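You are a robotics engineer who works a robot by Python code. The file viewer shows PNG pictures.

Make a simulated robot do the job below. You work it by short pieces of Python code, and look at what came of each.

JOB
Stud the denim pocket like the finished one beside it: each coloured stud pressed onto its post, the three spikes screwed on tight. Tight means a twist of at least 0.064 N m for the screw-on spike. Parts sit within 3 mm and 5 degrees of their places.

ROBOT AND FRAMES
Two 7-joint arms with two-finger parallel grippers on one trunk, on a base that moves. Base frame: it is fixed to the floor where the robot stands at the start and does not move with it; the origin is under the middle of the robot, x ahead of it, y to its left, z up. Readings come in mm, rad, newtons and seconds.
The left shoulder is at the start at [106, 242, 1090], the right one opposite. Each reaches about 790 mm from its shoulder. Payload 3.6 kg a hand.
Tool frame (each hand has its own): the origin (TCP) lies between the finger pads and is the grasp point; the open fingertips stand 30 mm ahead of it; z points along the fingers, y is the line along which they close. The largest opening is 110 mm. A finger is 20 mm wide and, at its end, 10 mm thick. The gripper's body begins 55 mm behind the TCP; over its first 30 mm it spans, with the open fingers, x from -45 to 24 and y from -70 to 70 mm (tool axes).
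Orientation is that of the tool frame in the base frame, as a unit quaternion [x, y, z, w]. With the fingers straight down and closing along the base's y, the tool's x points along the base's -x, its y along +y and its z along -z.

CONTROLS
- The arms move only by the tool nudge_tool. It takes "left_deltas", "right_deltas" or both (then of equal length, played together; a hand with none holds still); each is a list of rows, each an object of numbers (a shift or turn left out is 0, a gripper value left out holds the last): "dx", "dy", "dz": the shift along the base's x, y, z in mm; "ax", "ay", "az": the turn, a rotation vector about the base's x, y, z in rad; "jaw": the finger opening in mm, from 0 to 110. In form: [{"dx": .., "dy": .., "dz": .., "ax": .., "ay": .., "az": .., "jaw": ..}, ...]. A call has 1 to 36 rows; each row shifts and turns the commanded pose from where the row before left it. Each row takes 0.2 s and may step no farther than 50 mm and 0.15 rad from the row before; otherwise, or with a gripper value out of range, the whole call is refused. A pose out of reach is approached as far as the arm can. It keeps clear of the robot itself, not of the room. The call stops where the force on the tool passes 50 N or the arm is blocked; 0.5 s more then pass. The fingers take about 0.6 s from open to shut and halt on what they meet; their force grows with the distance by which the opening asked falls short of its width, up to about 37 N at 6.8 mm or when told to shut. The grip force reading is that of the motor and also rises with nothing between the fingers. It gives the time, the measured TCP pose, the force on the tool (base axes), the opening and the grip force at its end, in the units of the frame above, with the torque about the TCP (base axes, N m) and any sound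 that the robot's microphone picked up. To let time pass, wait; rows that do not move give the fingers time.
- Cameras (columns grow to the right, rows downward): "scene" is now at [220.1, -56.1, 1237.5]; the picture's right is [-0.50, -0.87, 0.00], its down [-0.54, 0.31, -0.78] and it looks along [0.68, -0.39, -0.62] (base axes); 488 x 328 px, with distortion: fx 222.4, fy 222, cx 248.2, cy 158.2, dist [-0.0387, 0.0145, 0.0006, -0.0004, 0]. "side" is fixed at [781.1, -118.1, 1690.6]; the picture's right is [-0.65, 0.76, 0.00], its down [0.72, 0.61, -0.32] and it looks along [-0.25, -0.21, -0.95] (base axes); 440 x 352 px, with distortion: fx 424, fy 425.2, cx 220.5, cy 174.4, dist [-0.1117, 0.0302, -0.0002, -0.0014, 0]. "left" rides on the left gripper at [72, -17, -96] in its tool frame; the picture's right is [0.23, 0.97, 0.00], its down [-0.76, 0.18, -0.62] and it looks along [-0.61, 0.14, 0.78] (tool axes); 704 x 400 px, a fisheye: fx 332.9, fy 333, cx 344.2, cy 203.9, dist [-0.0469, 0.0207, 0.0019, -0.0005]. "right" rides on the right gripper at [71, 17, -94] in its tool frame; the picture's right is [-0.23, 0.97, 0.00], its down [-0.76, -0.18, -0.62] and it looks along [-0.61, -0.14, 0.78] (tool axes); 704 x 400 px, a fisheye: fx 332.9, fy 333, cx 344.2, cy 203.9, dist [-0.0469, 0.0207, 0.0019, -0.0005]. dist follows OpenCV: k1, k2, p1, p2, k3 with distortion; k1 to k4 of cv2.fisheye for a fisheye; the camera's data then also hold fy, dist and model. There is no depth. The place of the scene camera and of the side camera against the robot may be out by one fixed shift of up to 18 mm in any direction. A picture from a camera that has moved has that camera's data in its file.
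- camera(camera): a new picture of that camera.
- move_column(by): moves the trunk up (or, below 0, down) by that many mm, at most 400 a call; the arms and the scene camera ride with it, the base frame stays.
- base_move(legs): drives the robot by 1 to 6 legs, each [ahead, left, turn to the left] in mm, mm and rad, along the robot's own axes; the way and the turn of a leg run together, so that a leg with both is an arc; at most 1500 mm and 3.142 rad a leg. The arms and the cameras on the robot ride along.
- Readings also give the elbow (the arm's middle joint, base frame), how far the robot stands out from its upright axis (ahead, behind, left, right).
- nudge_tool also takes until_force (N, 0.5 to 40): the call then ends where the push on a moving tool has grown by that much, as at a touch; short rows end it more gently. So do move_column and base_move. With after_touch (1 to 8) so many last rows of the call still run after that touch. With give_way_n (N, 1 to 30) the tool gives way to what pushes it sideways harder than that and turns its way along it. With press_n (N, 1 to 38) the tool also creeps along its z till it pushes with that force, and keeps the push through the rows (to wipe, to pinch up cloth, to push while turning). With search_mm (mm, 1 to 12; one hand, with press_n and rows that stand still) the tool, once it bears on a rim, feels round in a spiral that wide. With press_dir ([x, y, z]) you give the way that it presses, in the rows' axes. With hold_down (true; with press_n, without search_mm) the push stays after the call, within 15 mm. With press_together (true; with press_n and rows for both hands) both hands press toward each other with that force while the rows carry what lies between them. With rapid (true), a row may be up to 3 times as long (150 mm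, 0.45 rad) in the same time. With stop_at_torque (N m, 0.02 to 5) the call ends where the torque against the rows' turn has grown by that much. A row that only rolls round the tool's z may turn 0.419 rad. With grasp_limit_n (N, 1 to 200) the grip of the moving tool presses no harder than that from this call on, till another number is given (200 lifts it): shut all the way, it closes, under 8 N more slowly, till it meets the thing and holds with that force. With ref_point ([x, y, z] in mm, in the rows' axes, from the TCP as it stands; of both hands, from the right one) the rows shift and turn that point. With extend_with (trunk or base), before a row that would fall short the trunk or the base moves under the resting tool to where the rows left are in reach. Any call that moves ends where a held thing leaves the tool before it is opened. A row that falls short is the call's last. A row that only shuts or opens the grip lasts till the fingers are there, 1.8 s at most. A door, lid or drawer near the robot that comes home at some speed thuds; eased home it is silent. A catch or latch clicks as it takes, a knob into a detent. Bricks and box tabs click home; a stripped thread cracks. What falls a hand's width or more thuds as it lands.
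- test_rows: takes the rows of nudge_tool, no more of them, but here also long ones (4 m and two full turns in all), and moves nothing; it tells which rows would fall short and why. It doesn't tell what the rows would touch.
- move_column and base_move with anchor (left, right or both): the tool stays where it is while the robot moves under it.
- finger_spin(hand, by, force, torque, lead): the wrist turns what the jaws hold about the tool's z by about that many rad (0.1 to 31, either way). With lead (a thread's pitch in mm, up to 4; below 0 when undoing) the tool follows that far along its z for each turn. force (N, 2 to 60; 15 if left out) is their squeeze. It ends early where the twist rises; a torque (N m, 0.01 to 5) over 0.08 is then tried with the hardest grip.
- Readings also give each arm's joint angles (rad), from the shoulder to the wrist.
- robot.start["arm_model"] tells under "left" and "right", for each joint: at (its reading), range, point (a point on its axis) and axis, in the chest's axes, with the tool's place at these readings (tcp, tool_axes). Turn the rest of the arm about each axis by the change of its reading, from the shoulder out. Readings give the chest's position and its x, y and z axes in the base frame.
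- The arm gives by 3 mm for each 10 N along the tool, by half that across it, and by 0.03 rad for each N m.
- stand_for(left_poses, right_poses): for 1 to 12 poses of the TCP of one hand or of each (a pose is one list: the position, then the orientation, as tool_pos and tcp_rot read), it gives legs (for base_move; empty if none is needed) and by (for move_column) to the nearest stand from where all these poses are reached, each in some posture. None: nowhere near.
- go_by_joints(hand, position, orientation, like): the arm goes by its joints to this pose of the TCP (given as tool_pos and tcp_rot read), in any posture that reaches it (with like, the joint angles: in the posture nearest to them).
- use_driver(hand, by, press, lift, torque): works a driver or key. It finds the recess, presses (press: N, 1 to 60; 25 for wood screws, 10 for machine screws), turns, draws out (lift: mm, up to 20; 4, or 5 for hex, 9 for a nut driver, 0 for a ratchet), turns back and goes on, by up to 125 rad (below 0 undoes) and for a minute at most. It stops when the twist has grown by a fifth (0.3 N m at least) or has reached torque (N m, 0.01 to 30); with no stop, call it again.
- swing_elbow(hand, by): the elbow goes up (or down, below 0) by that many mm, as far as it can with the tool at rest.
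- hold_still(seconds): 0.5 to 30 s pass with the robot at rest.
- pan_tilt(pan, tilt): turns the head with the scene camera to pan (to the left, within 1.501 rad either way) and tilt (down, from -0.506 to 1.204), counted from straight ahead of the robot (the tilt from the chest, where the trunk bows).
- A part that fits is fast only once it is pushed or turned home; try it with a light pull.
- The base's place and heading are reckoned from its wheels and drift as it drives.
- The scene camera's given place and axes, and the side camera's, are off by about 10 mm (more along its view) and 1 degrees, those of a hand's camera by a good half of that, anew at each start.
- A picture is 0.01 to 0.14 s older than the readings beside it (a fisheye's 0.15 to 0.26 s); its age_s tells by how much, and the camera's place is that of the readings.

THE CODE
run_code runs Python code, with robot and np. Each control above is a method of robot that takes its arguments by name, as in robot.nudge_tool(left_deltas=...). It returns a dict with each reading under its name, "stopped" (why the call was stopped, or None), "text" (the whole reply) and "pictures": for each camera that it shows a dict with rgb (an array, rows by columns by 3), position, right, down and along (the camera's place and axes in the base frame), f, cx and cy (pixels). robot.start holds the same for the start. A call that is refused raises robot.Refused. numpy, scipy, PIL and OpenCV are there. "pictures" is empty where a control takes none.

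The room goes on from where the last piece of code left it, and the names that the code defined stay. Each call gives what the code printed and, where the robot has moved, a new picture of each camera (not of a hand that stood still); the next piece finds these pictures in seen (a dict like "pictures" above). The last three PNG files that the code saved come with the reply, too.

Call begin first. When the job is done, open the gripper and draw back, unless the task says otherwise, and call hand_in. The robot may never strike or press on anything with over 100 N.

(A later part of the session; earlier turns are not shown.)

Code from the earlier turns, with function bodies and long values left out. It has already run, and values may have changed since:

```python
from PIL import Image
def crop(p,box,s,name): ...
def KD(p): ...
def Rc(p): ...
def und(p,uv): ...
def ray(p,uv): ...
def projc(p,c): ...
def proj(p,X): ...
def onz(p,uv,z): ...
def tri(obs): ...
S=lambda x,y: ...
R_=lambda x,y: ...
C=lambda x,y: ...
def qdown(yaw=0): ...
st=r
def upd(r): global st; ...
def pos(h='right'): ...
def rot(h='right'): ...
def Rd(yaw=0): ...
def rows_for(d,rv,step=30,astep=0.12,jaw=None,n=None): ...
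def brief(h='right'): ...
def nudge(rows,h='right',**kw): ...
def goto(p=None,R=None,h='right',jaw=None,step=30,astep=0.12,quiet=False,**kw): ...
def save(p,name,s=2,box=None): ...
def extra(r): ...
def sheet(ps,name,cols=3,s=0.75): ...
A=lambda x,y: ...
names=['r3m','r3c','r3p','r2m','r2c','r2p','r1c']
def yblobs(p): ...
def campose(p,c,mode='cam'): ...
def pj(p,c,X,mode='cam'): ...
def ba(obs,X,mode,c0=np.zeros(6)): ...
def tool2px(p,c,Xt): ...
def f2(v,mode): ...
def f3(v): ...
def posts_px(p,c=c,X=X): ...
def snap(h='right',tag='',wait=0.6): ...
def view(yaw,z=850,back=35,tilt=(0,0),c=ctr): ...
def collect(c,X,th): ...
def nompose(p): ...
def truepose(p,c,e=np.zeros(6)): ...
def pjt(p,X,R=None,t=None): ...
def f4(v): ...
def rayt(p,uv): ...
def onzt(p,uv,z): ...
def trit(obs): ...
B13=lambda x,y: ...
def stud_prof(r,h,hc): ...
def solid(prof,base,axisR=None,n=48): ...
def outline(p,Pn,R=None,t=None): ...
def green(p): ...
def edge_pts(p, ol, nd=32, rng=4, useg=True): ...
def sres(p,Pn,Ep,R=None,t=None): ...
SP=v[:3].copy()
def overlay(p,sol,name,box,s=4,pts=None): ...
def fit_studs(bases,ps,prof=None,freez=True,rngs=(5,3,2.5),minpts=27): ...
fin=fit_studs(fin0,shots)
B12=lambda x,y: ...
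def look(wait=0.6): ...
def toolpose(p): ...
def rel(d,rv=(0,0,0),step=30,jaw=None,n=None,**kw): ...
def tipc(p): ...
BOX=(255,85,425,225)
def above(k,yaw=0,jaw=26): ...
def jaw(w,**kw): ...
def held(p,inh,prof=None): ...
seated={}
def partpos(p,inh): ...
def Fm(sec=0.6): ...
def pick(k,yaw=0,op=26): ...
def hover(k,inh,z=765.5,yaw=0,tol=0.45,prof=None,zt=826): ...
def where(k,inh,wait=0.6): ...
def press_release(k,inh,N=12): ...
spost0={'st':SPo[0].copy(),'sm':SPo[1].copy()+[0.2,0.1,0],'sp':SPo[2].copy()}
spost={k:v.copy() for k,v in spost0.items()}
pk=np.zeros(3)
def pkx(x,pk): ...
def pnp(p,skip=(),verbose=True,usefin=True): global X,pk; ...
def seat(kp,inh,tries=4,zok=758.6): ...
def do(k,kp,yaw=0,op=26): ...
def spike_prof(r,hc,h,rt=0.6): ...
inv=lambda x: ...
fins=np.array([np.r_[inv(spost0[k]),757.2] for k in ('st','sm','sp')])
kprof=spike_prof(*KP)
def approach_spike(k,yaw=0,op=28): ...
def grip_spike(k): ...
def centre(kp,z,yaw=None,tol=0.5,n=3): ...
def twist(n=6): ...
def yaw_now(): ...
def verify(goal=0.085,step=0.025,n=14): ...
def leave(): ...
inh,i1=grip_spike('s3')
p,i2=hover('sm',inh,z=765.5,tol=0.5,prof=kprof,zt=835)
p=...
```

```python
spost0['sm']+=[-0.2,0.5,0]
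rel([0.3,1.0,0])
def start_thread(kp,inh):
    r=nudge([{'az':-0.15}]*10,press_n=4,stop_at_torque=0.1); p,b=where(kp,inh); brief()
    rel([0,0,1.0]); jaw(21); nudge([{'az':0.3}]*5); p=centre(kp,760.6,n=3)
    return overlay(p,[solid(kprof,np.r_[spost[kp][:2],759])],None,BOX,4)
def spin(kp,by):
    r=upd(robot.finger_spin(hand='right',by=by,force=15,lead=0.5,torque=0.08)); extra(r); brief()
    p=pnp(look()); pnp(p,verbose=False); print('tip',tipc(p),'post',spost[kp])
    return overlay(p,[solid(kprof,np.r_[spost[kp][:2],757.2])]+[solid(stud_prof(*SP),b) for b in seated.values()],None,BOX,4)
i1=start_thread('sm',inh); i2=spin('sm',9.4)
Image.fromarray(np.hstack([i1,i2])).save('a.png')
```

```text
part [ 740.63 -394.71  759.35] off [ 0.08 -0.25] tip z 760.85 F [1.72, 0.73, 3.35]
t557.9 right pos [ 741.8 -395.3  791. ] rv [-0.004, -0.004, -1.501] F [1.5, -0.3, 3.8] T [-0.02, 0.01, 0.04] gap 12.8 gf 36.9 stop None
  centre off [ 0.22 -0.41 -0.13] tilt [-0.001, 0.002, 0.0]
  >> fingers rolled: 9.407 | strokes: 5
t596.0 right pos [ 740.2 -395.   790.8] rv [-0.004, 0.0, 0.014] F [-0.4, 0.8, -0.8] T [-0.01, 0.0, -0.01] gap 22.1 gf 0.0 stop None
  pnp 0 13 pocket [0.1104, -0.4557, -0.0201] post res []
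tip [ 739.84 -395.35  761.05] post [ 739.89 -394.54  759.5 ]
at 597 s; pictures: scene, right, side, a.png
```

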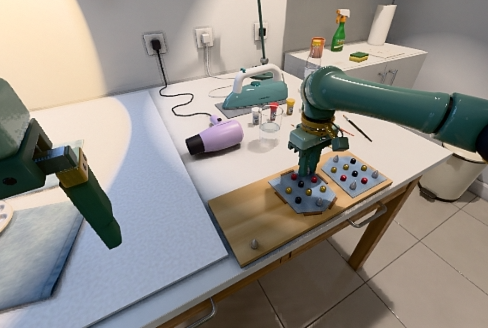

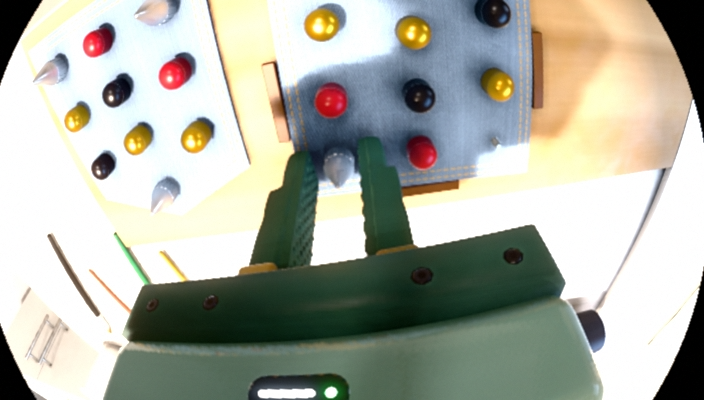

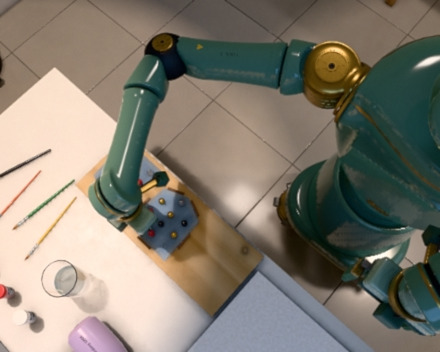

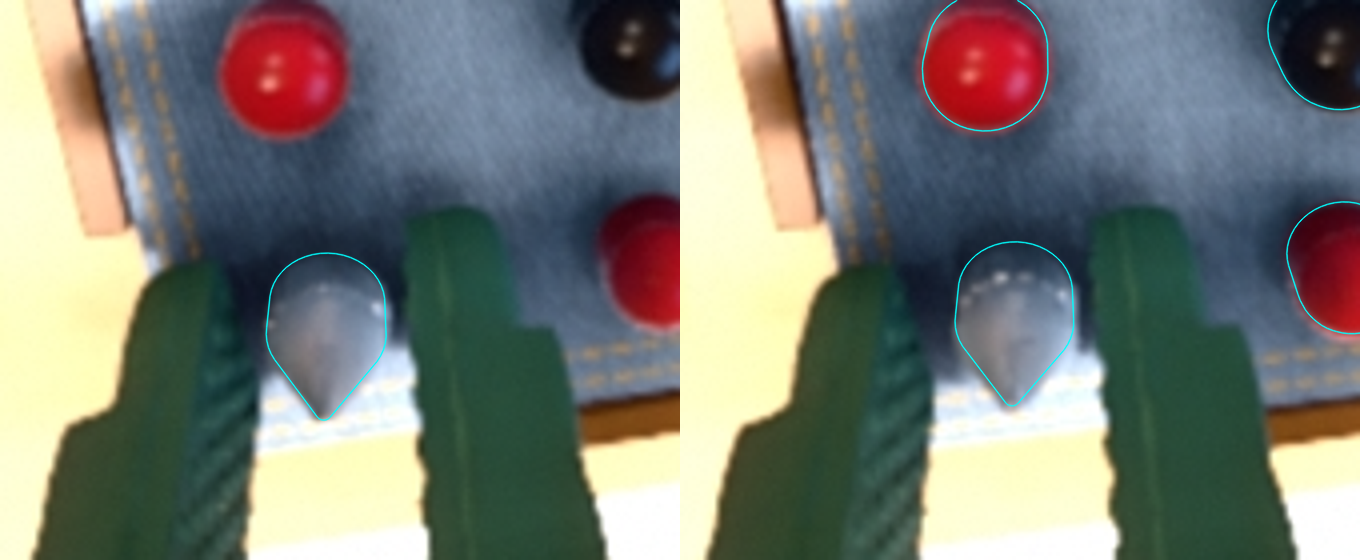

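```python
ims=[]
for k in range(2):
    p=centre('sm',759.9,n=2); ims.append(spin('sm',9.4))
    if any('twist' in str(v) for v in [st['stopped']]) : break
    if abs(yaw_now())>0.3: break
Image.fromarray(np.hstack(ims)).save('a.png')
```

```text
centre off [ 0.05  0.62 -1.16] tilt [0.004, 0.002, 0.0]
  centre off [-0.12 -0.72 -0.47] tilt [0.005, 0.001, 0.0]
  centre off [-0.12  0.45  0.17] tilt [-0.003, 0.006, 0.0]
  >> fingers rolled: 9.407 | strokes: 5
t634.7 right pos [ 741.7 -394.3  790.8] rv [0.006, -0.006, 0.032] F [0.8, -0.2, 0.1] T [0.0, -0.01, 0.03] gap 22.1 gf 0.0 stop None
  pnp 0 13 pocket [0.0444, -0.1752, -0.024] post res []
tip [ 741.24 -394.82  761.17] post [ 739.6  -394.61  759.5 ]
  centre off [-1.64  0.07 -1.29] tilt [-0.004, 0.006, 0.0]
  centre off [-0.32  0.1   0.17] tilt [-0.005, 0.006, 0.0]
  >> fingers rolled: 9.407 | strokes: 5
t675.2 right pos [ 741.  -394.6  788.9] rv [-0.002, 0.0, 0.054] F [0.7, -0.3, 0.0] T [-0.04, 0.03, 0.02] gap 22.1 gf 0.0 stop None
  pnp 0 14 pocket [0.1033, -0.0593, -0.0317] post res []
tip [ 740.31 -394.45  759.97] post [ 739.42 -394.71  759.5 ]
at 676 s; pictures: scene, side, a.png
```

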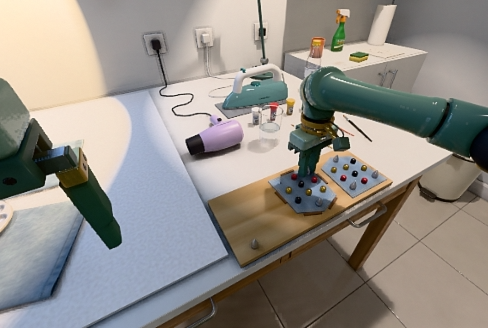

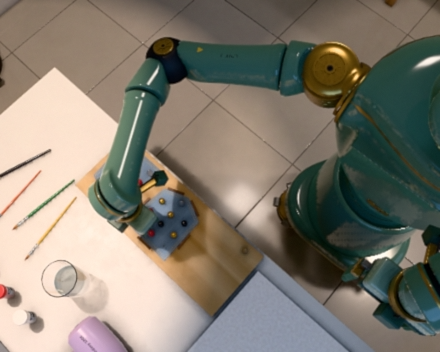

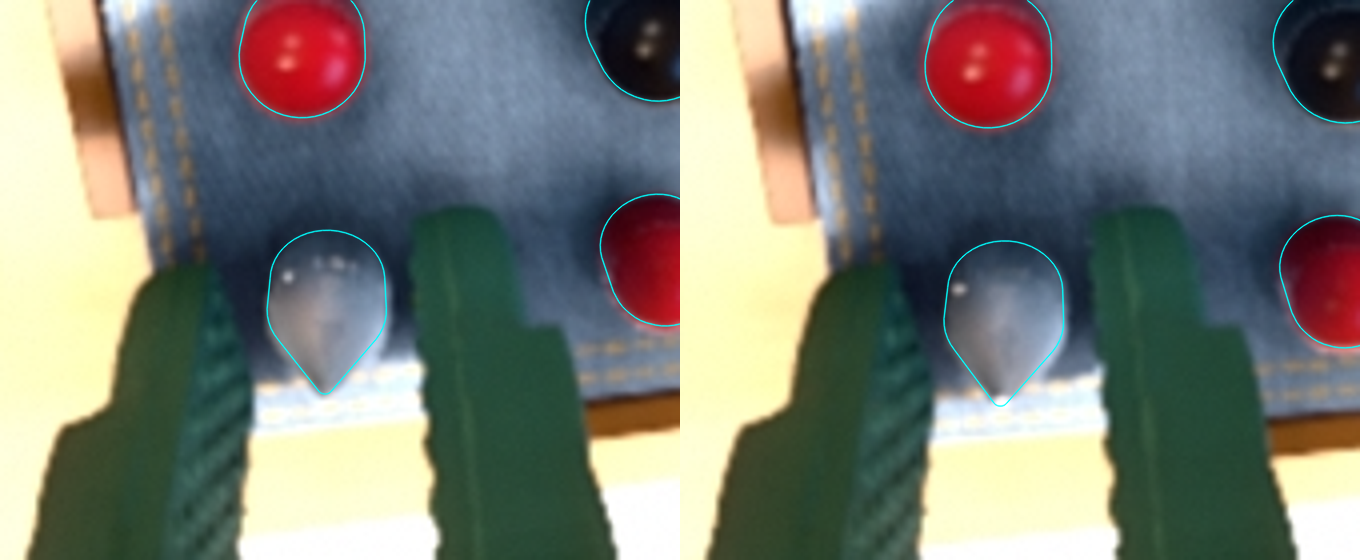

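```python
p=centre('sm',759.5,n=2)
print(verify(n=10))
```

```text
centre off [-0.9  -0.46 -0.48] tilt [0.004, 0.0, 0.0]
  centre off [ 0.32 -0.42 -0.15] tilt [0.003, 0.001, 0.0]
  centre off [ 0.19  0.61 -0.38] tilt [-0.009, -0.003, -0.0]
open [0.006, 0.001, -0.015] [0.25 0.05 0.05]
shut [0.004, -0.006, 0.048] [-1.34  0.28  0.16] 12.9
-0.025 [0.023, 0.065, 0.077] [-1.93  0.33 -0.03]
   mean of 16: 0.076
-0.050 [-0.035, -0.01, 0.097] [-0.23 -1.1   0.07]
   mean of 16: 0.084
-0.075 [-0.035, -0.028, 0.073] [ 1.52 -1.62  0.25]
-0.100 [0.0, 0.048, 0.11] [-1.77  0.3   0.23]
   mean of 16: 0.109
True
at 701 s; pictures: scene, right, side
```

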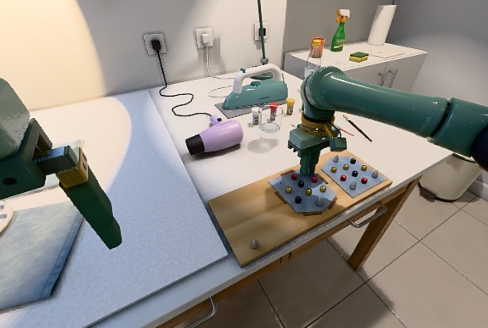

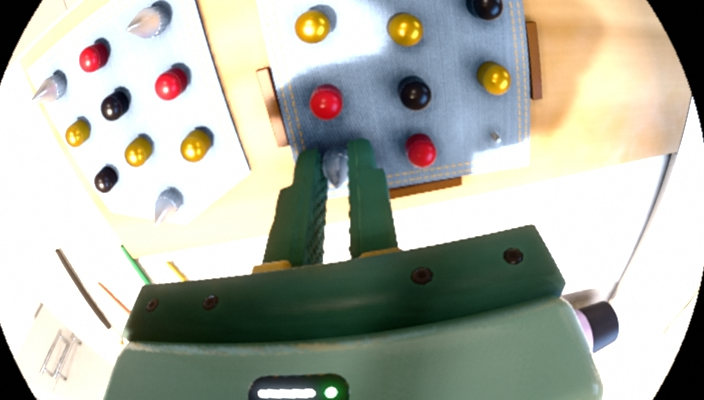

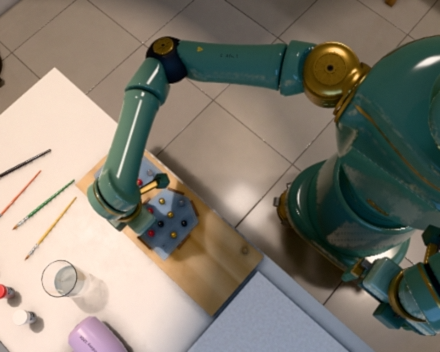

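```python
leave()
goto([720,-340,835],Rd(0),jaw=80,quiet=True); p=pnp(look()); pnp(p)
overlay(p,[solid(kprof,np.r_[spost[k][:2],757.2]) for k in ('st','sm')]+[solid(stud_prof(*SP),b) for b in seated.values()],'b.png',(200,0,460,220),5,np.array(list(spost.values())));
i0=approach_spike('s1')
inh,i1=grip_spike('s1')
p,i2=hover('sp',inh,z=765.5,tol=0.5,prof=kprof,zt=838)
r=nudge([{'dz':-0.7}]*18,until_force=3); p,b=where('sp',inh); brief()
Image.fromarray(np.hstack([i1,i2,overlay(p,[held(p,inh,kprof)],None,BOX,3,np.array(list(spost.values())))])).save('a.png')
```

```text
t703.2 right pos [ 738.4 -395.7  838.4] rv [0.006, 0.006, -0.044] F [-0.8, 0.4, 0.2] T [-0.02, 0.02, -0.03] gap 21.8 gf 0.1 stop None
  pnp 0 14 pocket [0.5053, -1.0189, -0.0351] post res []
  pnp 0 14 pocket [0.5628, -1.1283, -0.0355] post res []
spike [ 638.98 -174.06  753.9 ] [ 639.45 -175.43  753.9 ] tip [ 638.1  -175.49  771.03]
  at spike [ 639.19 -174.86  753.9 ] off [-1.37 -2.    1.02]
  at spike [ 637.66 -174.4   753.9 ] off [-0.52 -0.32  0.09]
  at spike [ 637.72 -174.38  753.9 ] off [-0.5  -0.31  0.04]
  at spike [ 637.7  -174.42  753.9 ] off [-0.51 -0.33  0.04]
t714.1 right pos [ 637.1 -174.1  786.1] rv [0.008, 0.002, 0.004] F [0.1, -0.6, 0.4] T [0.04, -0.03, -0.01] gap 13.1 gf 36.9 stop None
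  in hand [-0.9  -0.04 32.49]
  pnp 0 14 pocket [0.5502, -1.2345, -0.0357] post res []
  part [ 748.01 -316.14  770.05] off [-2.65  0.05 -4.55] rv [0.001, -0.001, -0.001]
  part [ 746.28 -316.18  766.26] off [-0.91  0.14 -0.76] rv [0.001, -0.001, -0.002]
  part [ 746.03 -315.75  766.62] off [-0.65 -0.26 -1.12] rv [0.0, -0.001, -0.002]
  part [ 745.33 -316.51  765.89] off [ 0.2   0.23 -0.39] rv [0.001, -0.002, -0.002]
  >> stopped in row 13 (right hand): the force on the tool changed by as much as was asked; the commanded pose now lies on the row's line, as far along as the tool got
  part [ 744.88 -316.28  758.98] off [0.37 0.05] tip z 761.47 F [0.37, 2.33, -1.2]
t725.8 right pos [ 743.8 -315.8  791.9] rv [0.004, -0.002, 0.0] F [0.8, 2.8, -1.1] T [0.09, -0.04, -0.03] gap 13.0 gf 37.2 stop None
at 726 s; pictures: scene, right, side, b.png, a.png
```

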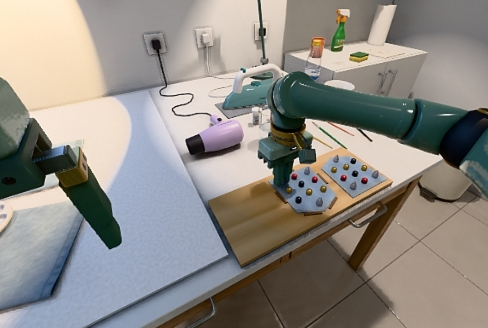

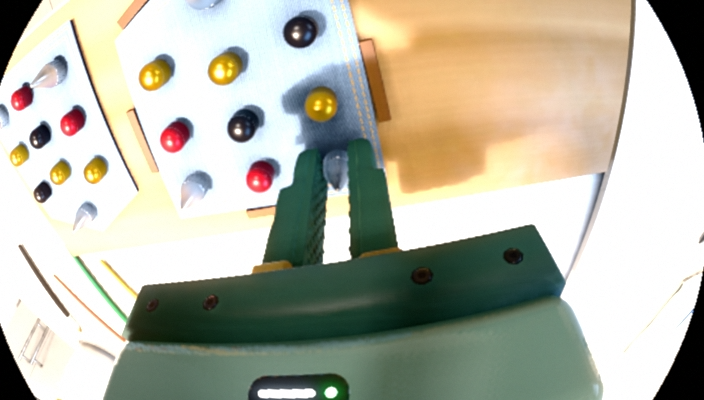

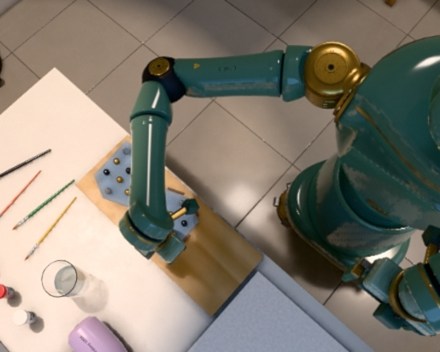

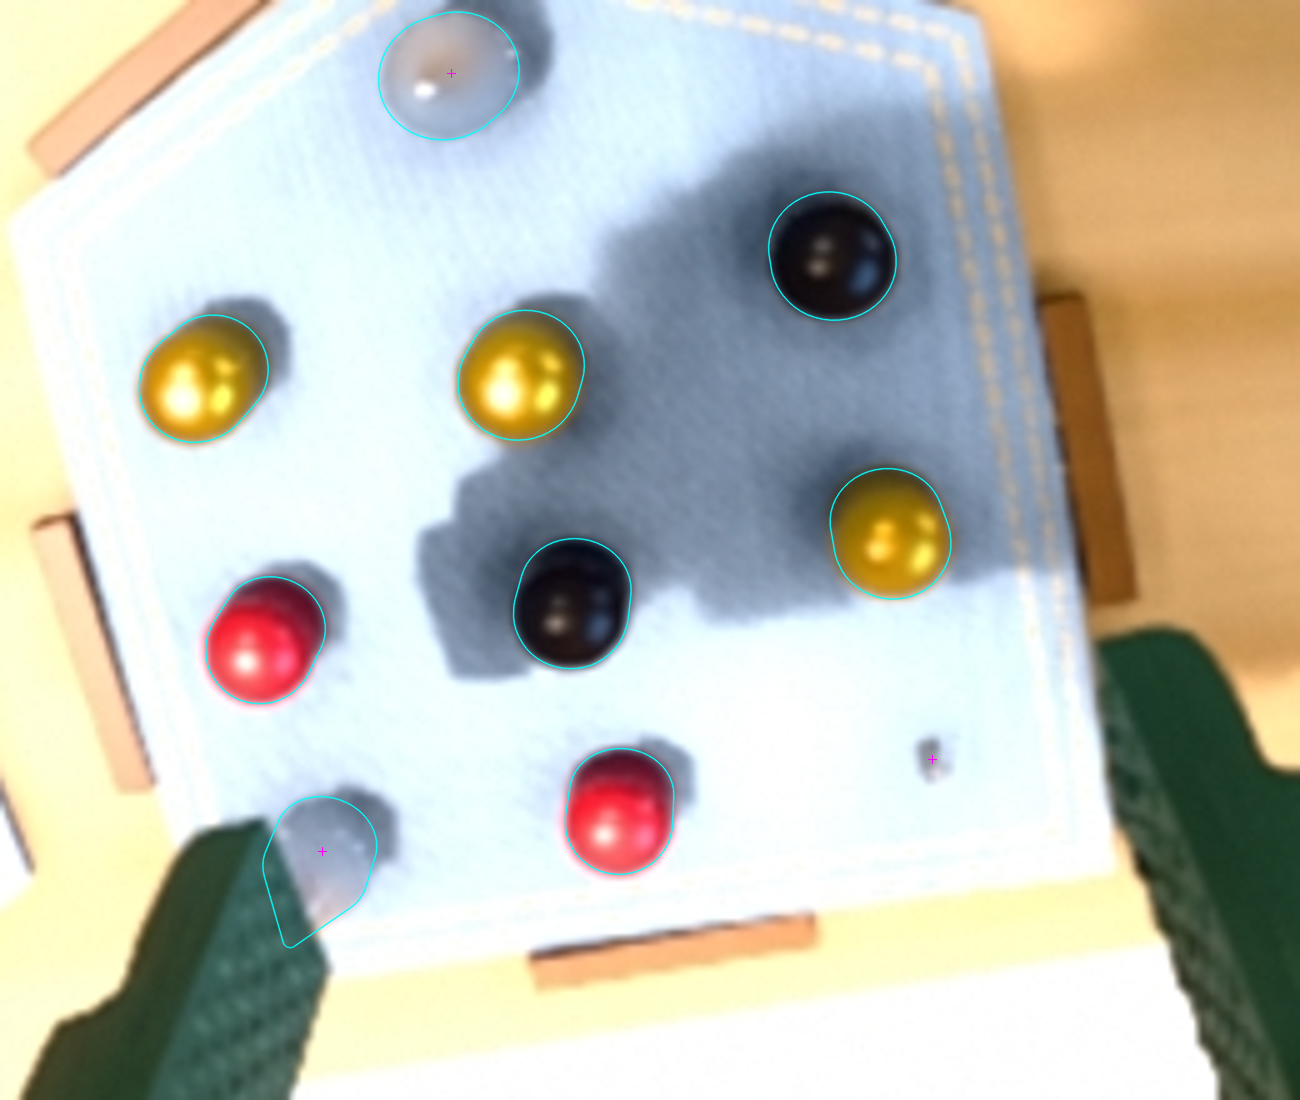

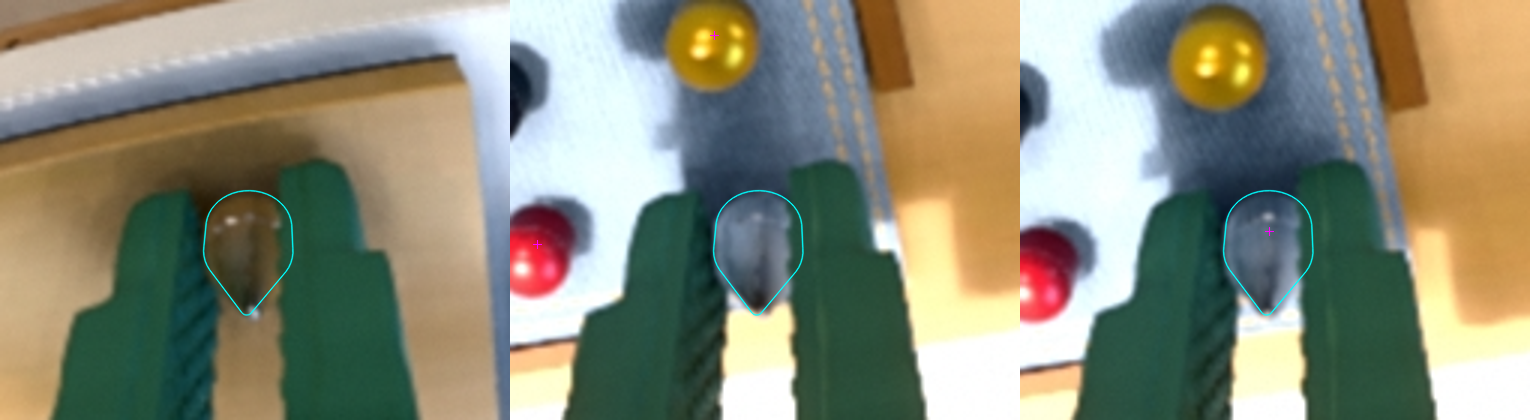

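```python
rel([0.2,1.3,-2.0],n=3); p,b=where('sp',inh)
offs=[]
for d in [(0,2,0),(0,-2,0),(-2,0,0),(2,0,0)]:
    rel(d,n=3); print(d,end=''); p,b=where('sp',inh); offs.append(spost['sp'][:2]-b[:2])
assert np.ptp(offs,axis=0).max()<0.5
i1=start_thread('sp',inh); i2=spin('sp',9.4)
p=centre('sp',759.9,n=2); i3=spin('sp',9.4)
Image.fromarray(np.hstack([i1,i2,i3])).resize((1530,420)).save('a.png')
```

```text
part [ 744.99 -316.16  759.01] off [0.37 0.02] tip z 761.50 F [0.65, -0.38, 3.79]
(0, 2, 0)  part [ 744.8  -315.75  758.88] off [0.34 0.06] tip z 761.37 F [0.04, -4.54, 6.71]
(0, -2, 0)  part [ 744.67 -315.52  758.87] off [0.34 0.08] tip z 761.36 F [-0.1, -0.34, 3.53]
(-2, 0, 0)  part [ 744.65 -315.55  758.86] off [0.33 0.12] tip z 761.34 F [3.73, 0.08, 5.95]
(2, 0, 0)  part [ 744.53 -315.42  758.82] off [0.33 0.09] tip z 761.31 F [-3.21, -1.02, 3.82]
  part [ 745.01 -314.56  758.93] off [-0.01 -0.47] tip z 761.42 F [2.43, 0.98, 3.53]
t736.1 right pos [ 744.9 -313.3  791. ] rv [-0.002, -0.002, -1.5] F [2.8, 0.3, 4.7] T [0.01, 0.03, 0.04] gap 13.0 gf 37.1 stop None
  centre off [ 0.31 -0.99  0.44] tilt [-0.0, 0.001, 0.0]
  centre off [ 0.24  0.01 -0.01] tilt [-0.0, 0.001, 0.0]
  >> fingers rolled: 9.407 | strokes: 4
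t774.7 right pos [ 744.9 -315.4  790.7] rv [0.002, 0.004, 0.028] F [0.6, -0.2, 0.0] T [0.01, -0.01, 0.02] gap 22.4 gf 0.0 stop None
  pnp 0 14 pocket [0.361, -1.2557, -0.0219] post res []
tip [ 744.49 -315.5   760.26] post [ 744.65 -315.58  759.5 ]
  centre off [ 0.14 -0.23 -0.27] tilt [-0.001, -0.004, -0.0]
  >> fingers rolled: 9.407 | strokes: 4
t811.0 right pos [ 744.8 -314.3  790.3] rv [0.004, -0.008, 0.046] F [0.1, 0.9, -0.2] T [0.02, 0.02, 0.03] gap 22.5 gf 0.0 stop None
  pnp 0 14 pocket [0.9839, -0.8772, -0.0117] post res []
tip [ 744.86 -314.65  760.11] post [ 744.93 -314.64  759.5 ]
at 812 s; pictures: scene, right, side, a.png
```

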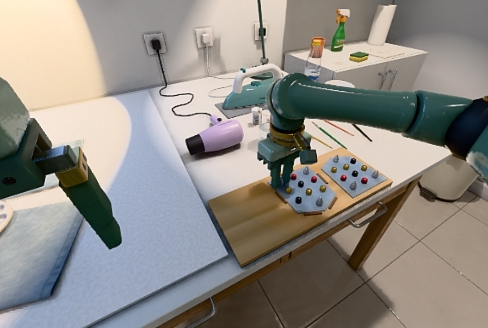

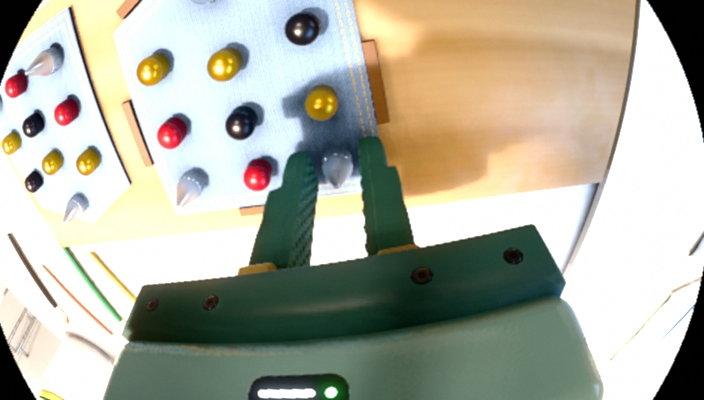

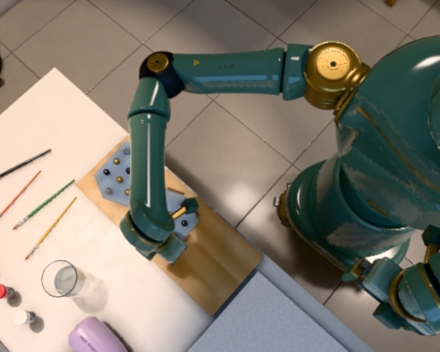

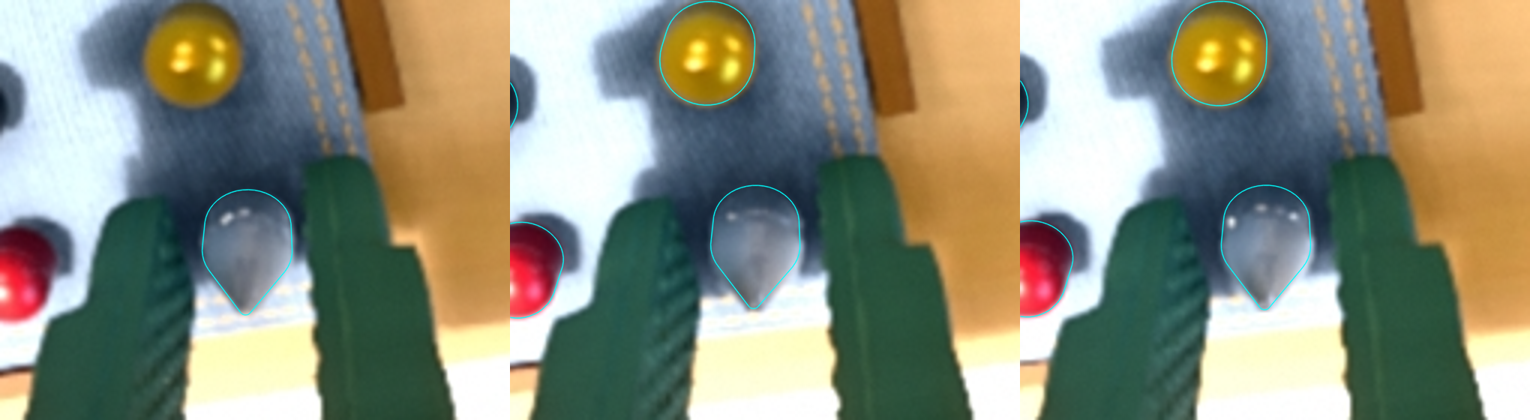

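```python
p=centre('sp',759.6,n=2); i1=spin('sp',7.5); Image.fromarray(i1).save('a.png')
print(st['right_joint angles'],pk)
p=centre('sp',759.5,n=2)
ok=verify(n=10); print(ok)
```

```text
centre off [ 0.05 -0.17 -0.42] tilt [-0.003, 0.008, 0.0]
  >> fingers rolled: 4.59 | strokes: 4 | stopped: the twist at the wrist rose to the torque asked for
t842.1 right pos [ 745.3 -314.3  791.8] rv [0.004, -0.013, 1.254] F [1.3, 1.3, -0.6] T [-0.05, 0.01, 0.04] gap 22.3 gf 0.1 stop the twist at the wrist rose to the torque asked for
  pnp 0 5 pocket [0.6062, -0.9293, -0.0108] post res []
tip [ 745.51 -313.91  761.13] post [ 744.19 -314.92  759.5 ]
[1.606, 1.009, -1.239, 1.792, 2.103, -2.033, 0.175] [ 0.32 -1.05 -0.01]
  centre off [-1.12 -1.07 -1.64] tilt [-0.011, 0.009, 0.0]
  centre off [ 0.41 -0.43  0.3 ] tilt [-0.004, 0.005, 0.0]
  centre off [-0.2   0.54  0.71] tilt [0.004, -0.0, 0.0]
open [0.004, 0.001, 0.012] [ 0.4   0.05 -0.06]
shut [0.008, 0.014, -0.02] [-0.18  0.1   0.04] 13.2
-0.025 [-0.002, -0.038, 0.095] [ 1.65 -1.25  1.82]
   mean of 16: 0.100
True
at 856 s; pictures: scene, right, side, a.png
```

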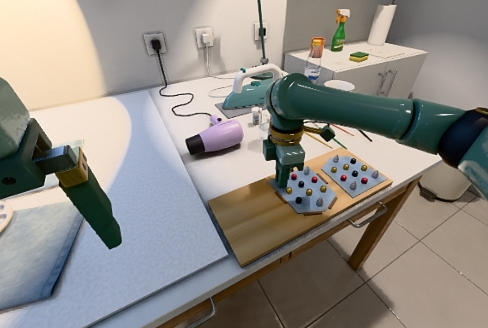

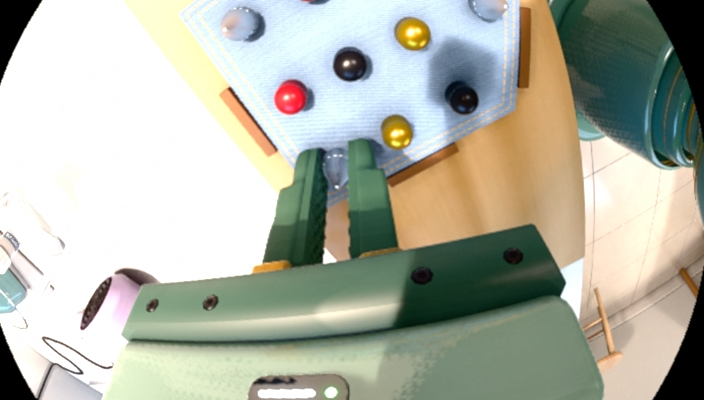

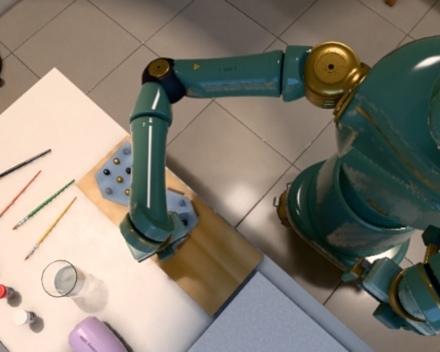

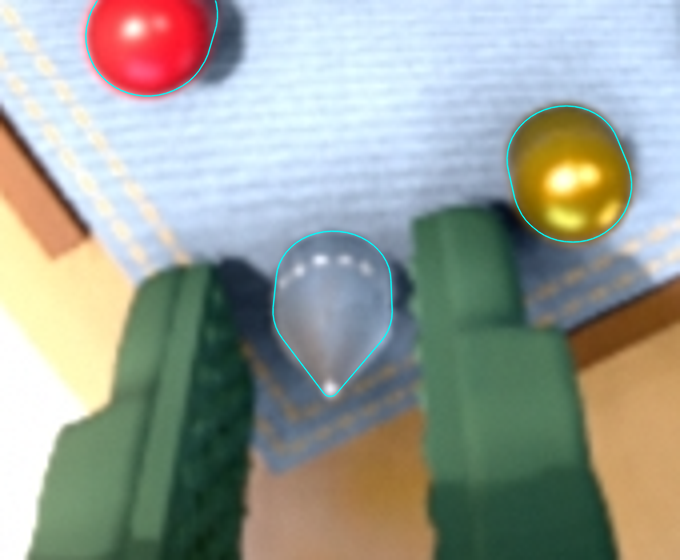

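```python
leave()
fv=[]
for a,cc in [((0,850,40),(705,-352,0)),((0,850,70),(705,-420,0)),((0,850,30),(720,-290,0)),((1.57,850,50),(705,-352,0)),((-1.3,850,60),(705,-352,0)),((0,850,30),(690,-470,0))]:
    jaw(105) if not fv else None
    p=view(*a,c=cc); pnp(p,verbose=False); pnp(p); fv.append(p)
bs=fit_studs([seated[k] for k in names],fv,minpts=24)
for k,b in zip(names,bs): print(k,b,b-seated[k])
print('finished z',fit_studs(fin,fv,minpts=24)[:,2])
sb=fit_studs([np.r_[spost[k][:2],757.2] for k in ('st','sm','sp')],fv,prof=kprof,minpts=16,rngs=(2.5,2)); print(sb, sb[:,:2]-np.array([spost[k][:2] for k in ('st','sm','sp')]))
print('finished spikes',fit_studs(fins,fv,prof=kprof,minpts=16,rngs=(2.5,2)))
save(fv[1],'a.png',3,(120,40,600,280))
ims=[]
for b in list(sb)+list(fins):
    row=[]
    for p in fv:
        u=np.round(pjt(p,np.r_[b[:2],767])[0]).astype(int); row.append(overlay(p,[solid(kprof,np.r_[b[:2],757.2])],None,(u[0]-22,u[1]-22,u[0]+22,u[1]+22),4))
    ims.append(np.hstack(row))
Image.fromarray(np.vstack(ims)).save('b.png')
```

```text
t858.9 right pos [ 744.2 -315.5  839.7] rv [0.0, 0.004, 0.216] F [0.0, -0.8, -0.5] T [0.0, 0.01, -0.02] gap 21.8 gf 0.2 stop None
  pnp 0 13 pocket [0.1429, -0.6959, -0.0231] post res []
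  pnp 0 9 pocket [0.317, -0.3819, -0.0258] post res []
  pnp 0 13 pocket [0.3296, -0.6728, -0.0242] post res []
  pnp 0 9 pocket [0.128, -0.2256, -0.0238] post res []
  pnp 0 7 pocket [0.1753, -1.0961, -0.0235] post res []
  pnp 0 10 pocket [0.2827, -0.2992, -0.0237] post res []
r3m [ 674.18 -386.73  757.54] [-0.18 -0.13  0.44]
r3c [ 684.28 -351.46  757.48] [-0.16 -0.37  0.38]
r3p [ 678.4  -315.1   757.61] [-0.17 -0.31  0.51]
r2m [ 707.95 -390.74  757.56] [-0.36 -0.14  0.46]
r2c [ 713.16 -353.08  757.63] [-0.16 -0.3   0.53]
r2p [ 712.35 -315.09  757.62] [-0.38 -0.37  0.52]
r1c [ 742.07 -354.77  757.53] [-0.25 -0.29  0.43]
finished z [757.1  757.08 757.33 757.47 757.1  757.37 757.2 ]
[[ 648.47 -349.29  757.73]
 [ 739.69 -394.55  757.41]
 [ 744.28 -314.82  757.31]] [[-0.15  0.36]
 [-0.21  0.16]
 [-0.36 -0.15]]
finished spikes [[ 735.17 -495.52  756.74]
 [ 642.73 -452.29  757.51]
 [ 640.11 -532.15  756.47]]
at 876 s; pictures: scene, right, side, a.png, b.png
```

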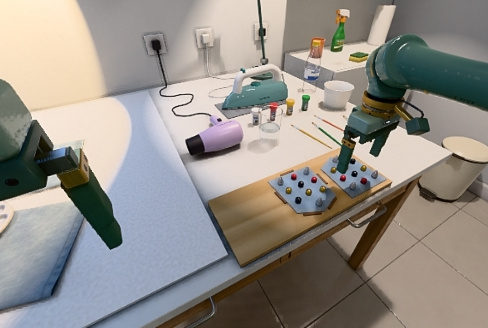

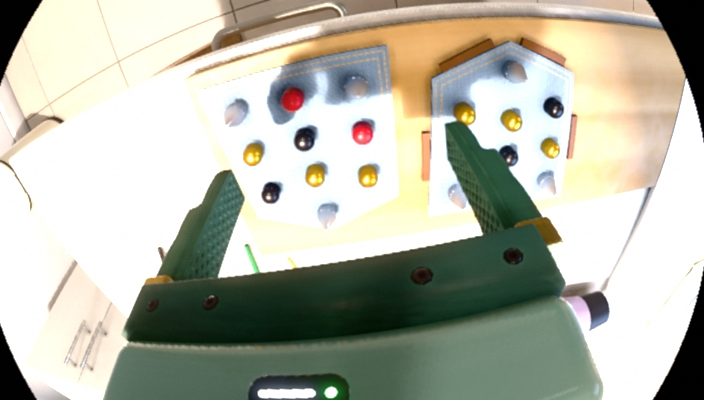

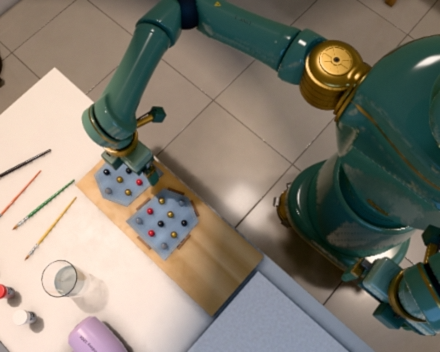

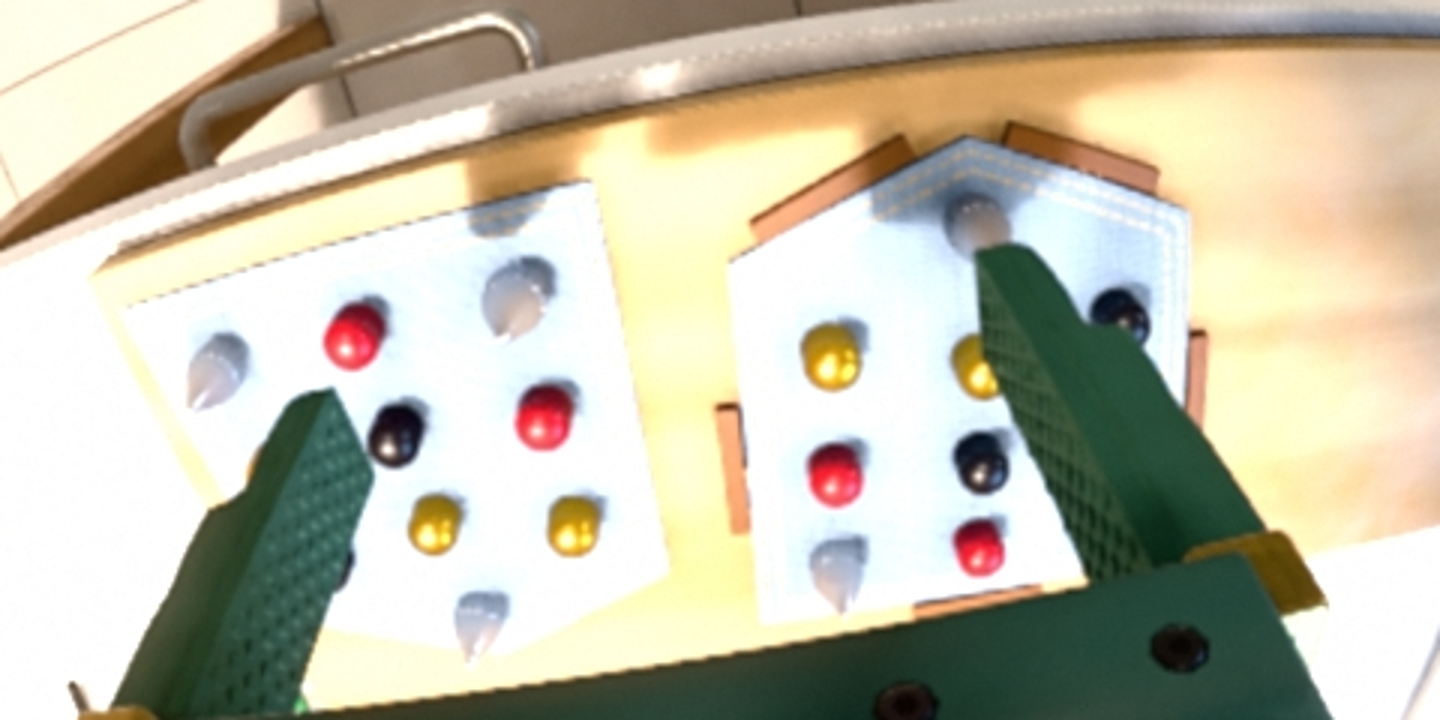

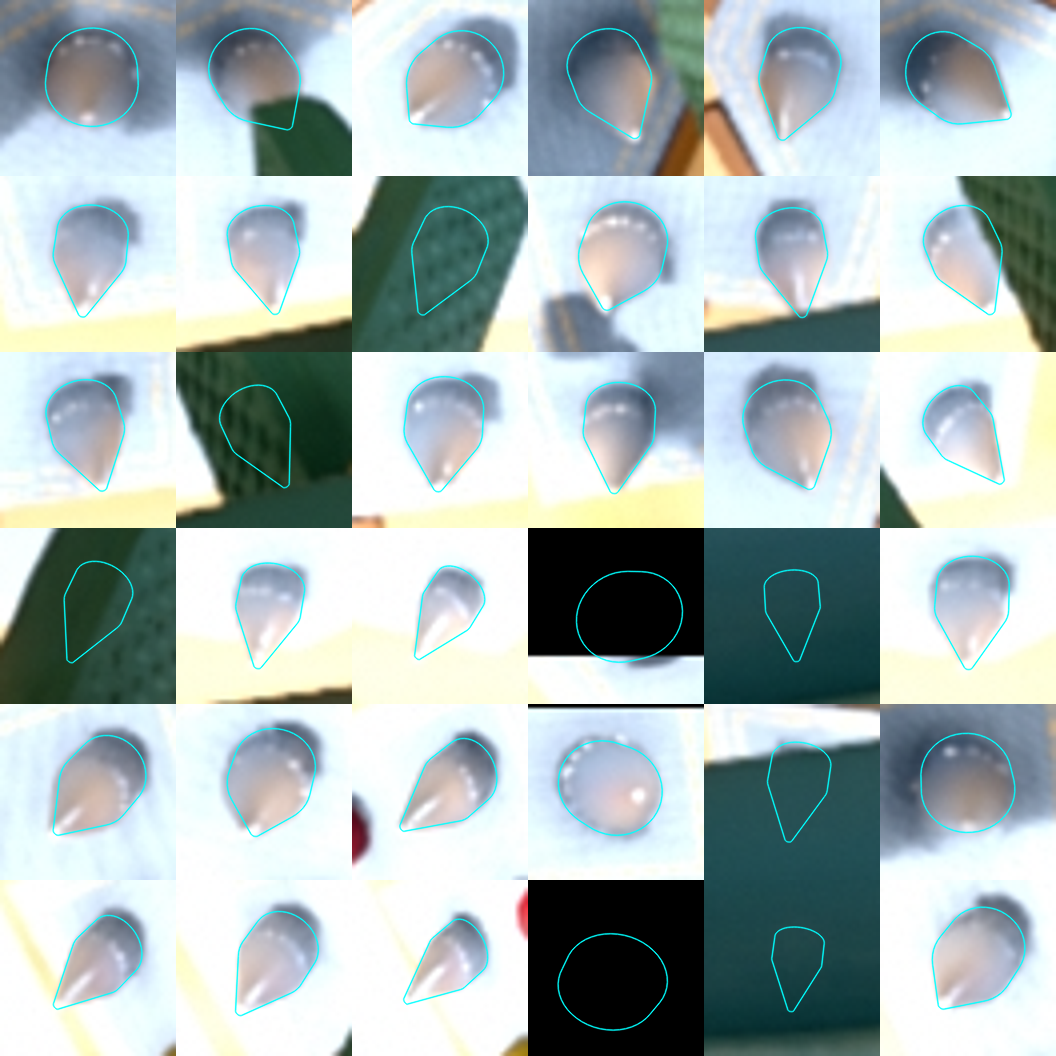

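```python
goto([660,-470,930],Rd(0),jaw=110,quiet=True); goto([580,-400,1000],Rd(0))
upd(robot.hold_still(seconds=1.5))
ps=robot.camera(camera='side')['pictures']['side']; crop(ps,(60,120,280,330),5,'a.png')
pr=robot.camera(camera='right')['pictures']['right']; crop(pr,(200,40,520,240),4,'b.png')
```

```text
>> right hand out of reach, approached as far as the arm can: row 4 (row 4: joint 1, 5 at its end (1 is at the shoulder); short by 26.0 mm and 0.0 rad)
t878.9 right pos [ 612.5 -426.9  970.8] rv [0.0, 0.006, 0.0] F [-0.4, 0.5, -0.1] T [0.0, -0.02, 0.01] gap 109.7 gf 0.0 stop None
at 880 s; pictures: scene, right, side, a.png, b.png
```

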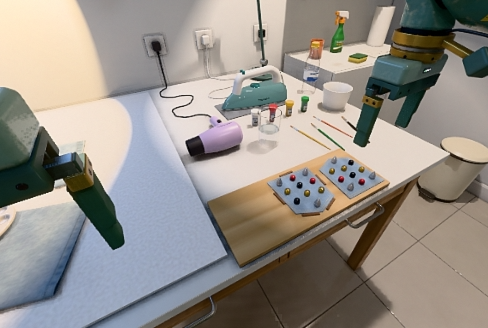

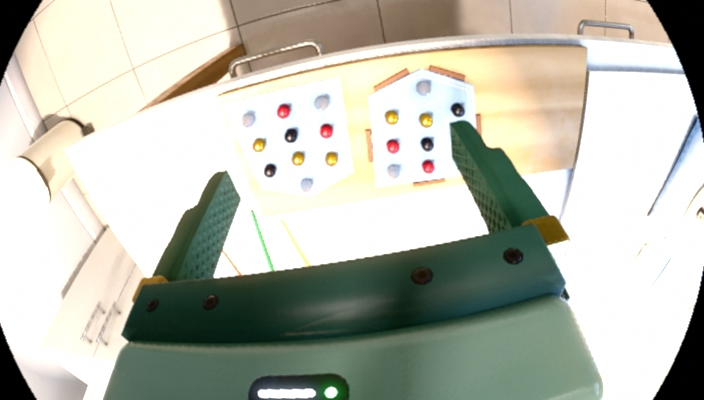

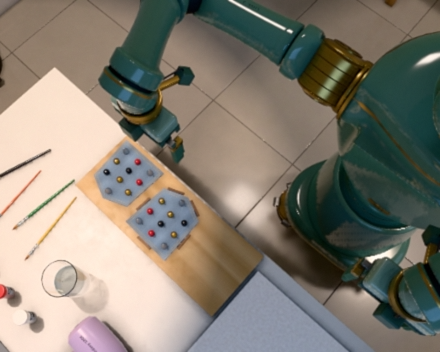

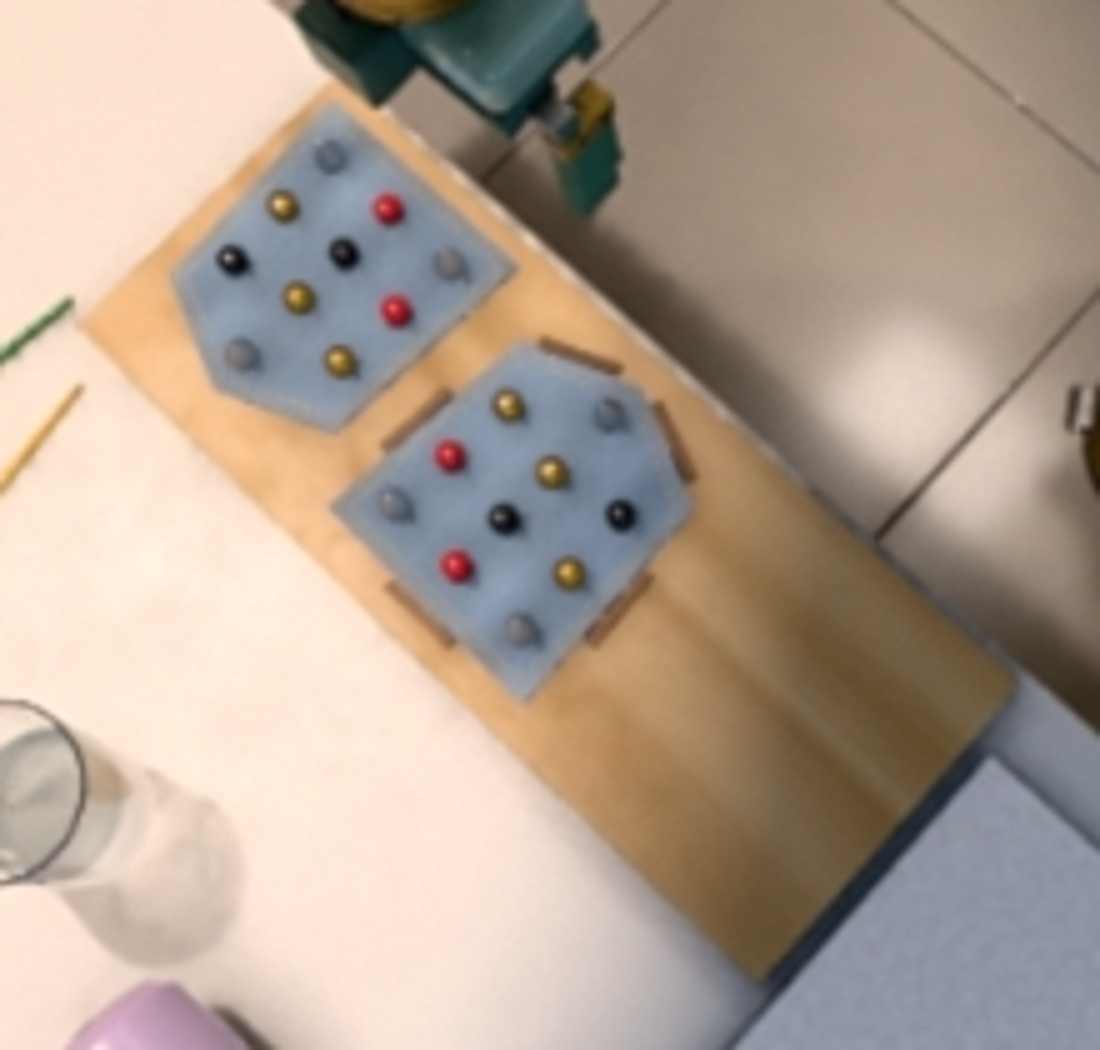

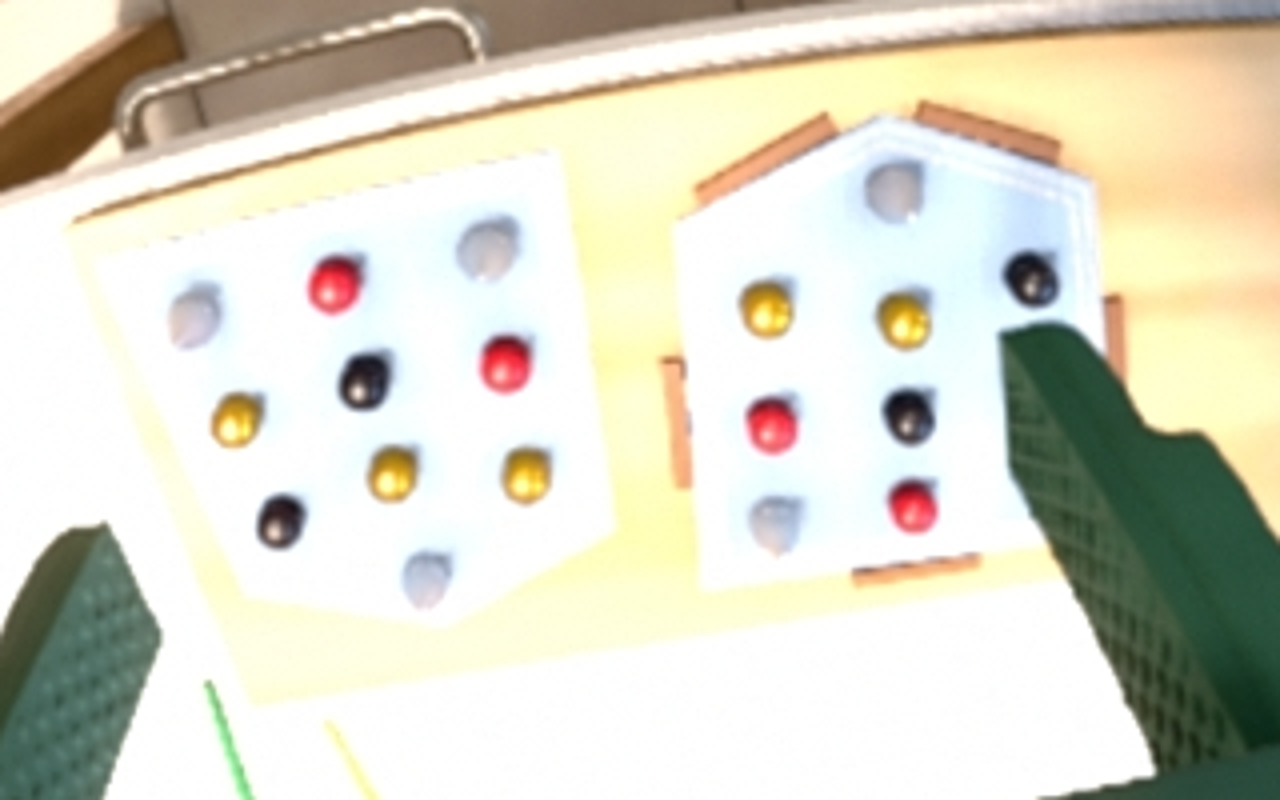

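Request:
hand_in()

```text
Handed in.
```

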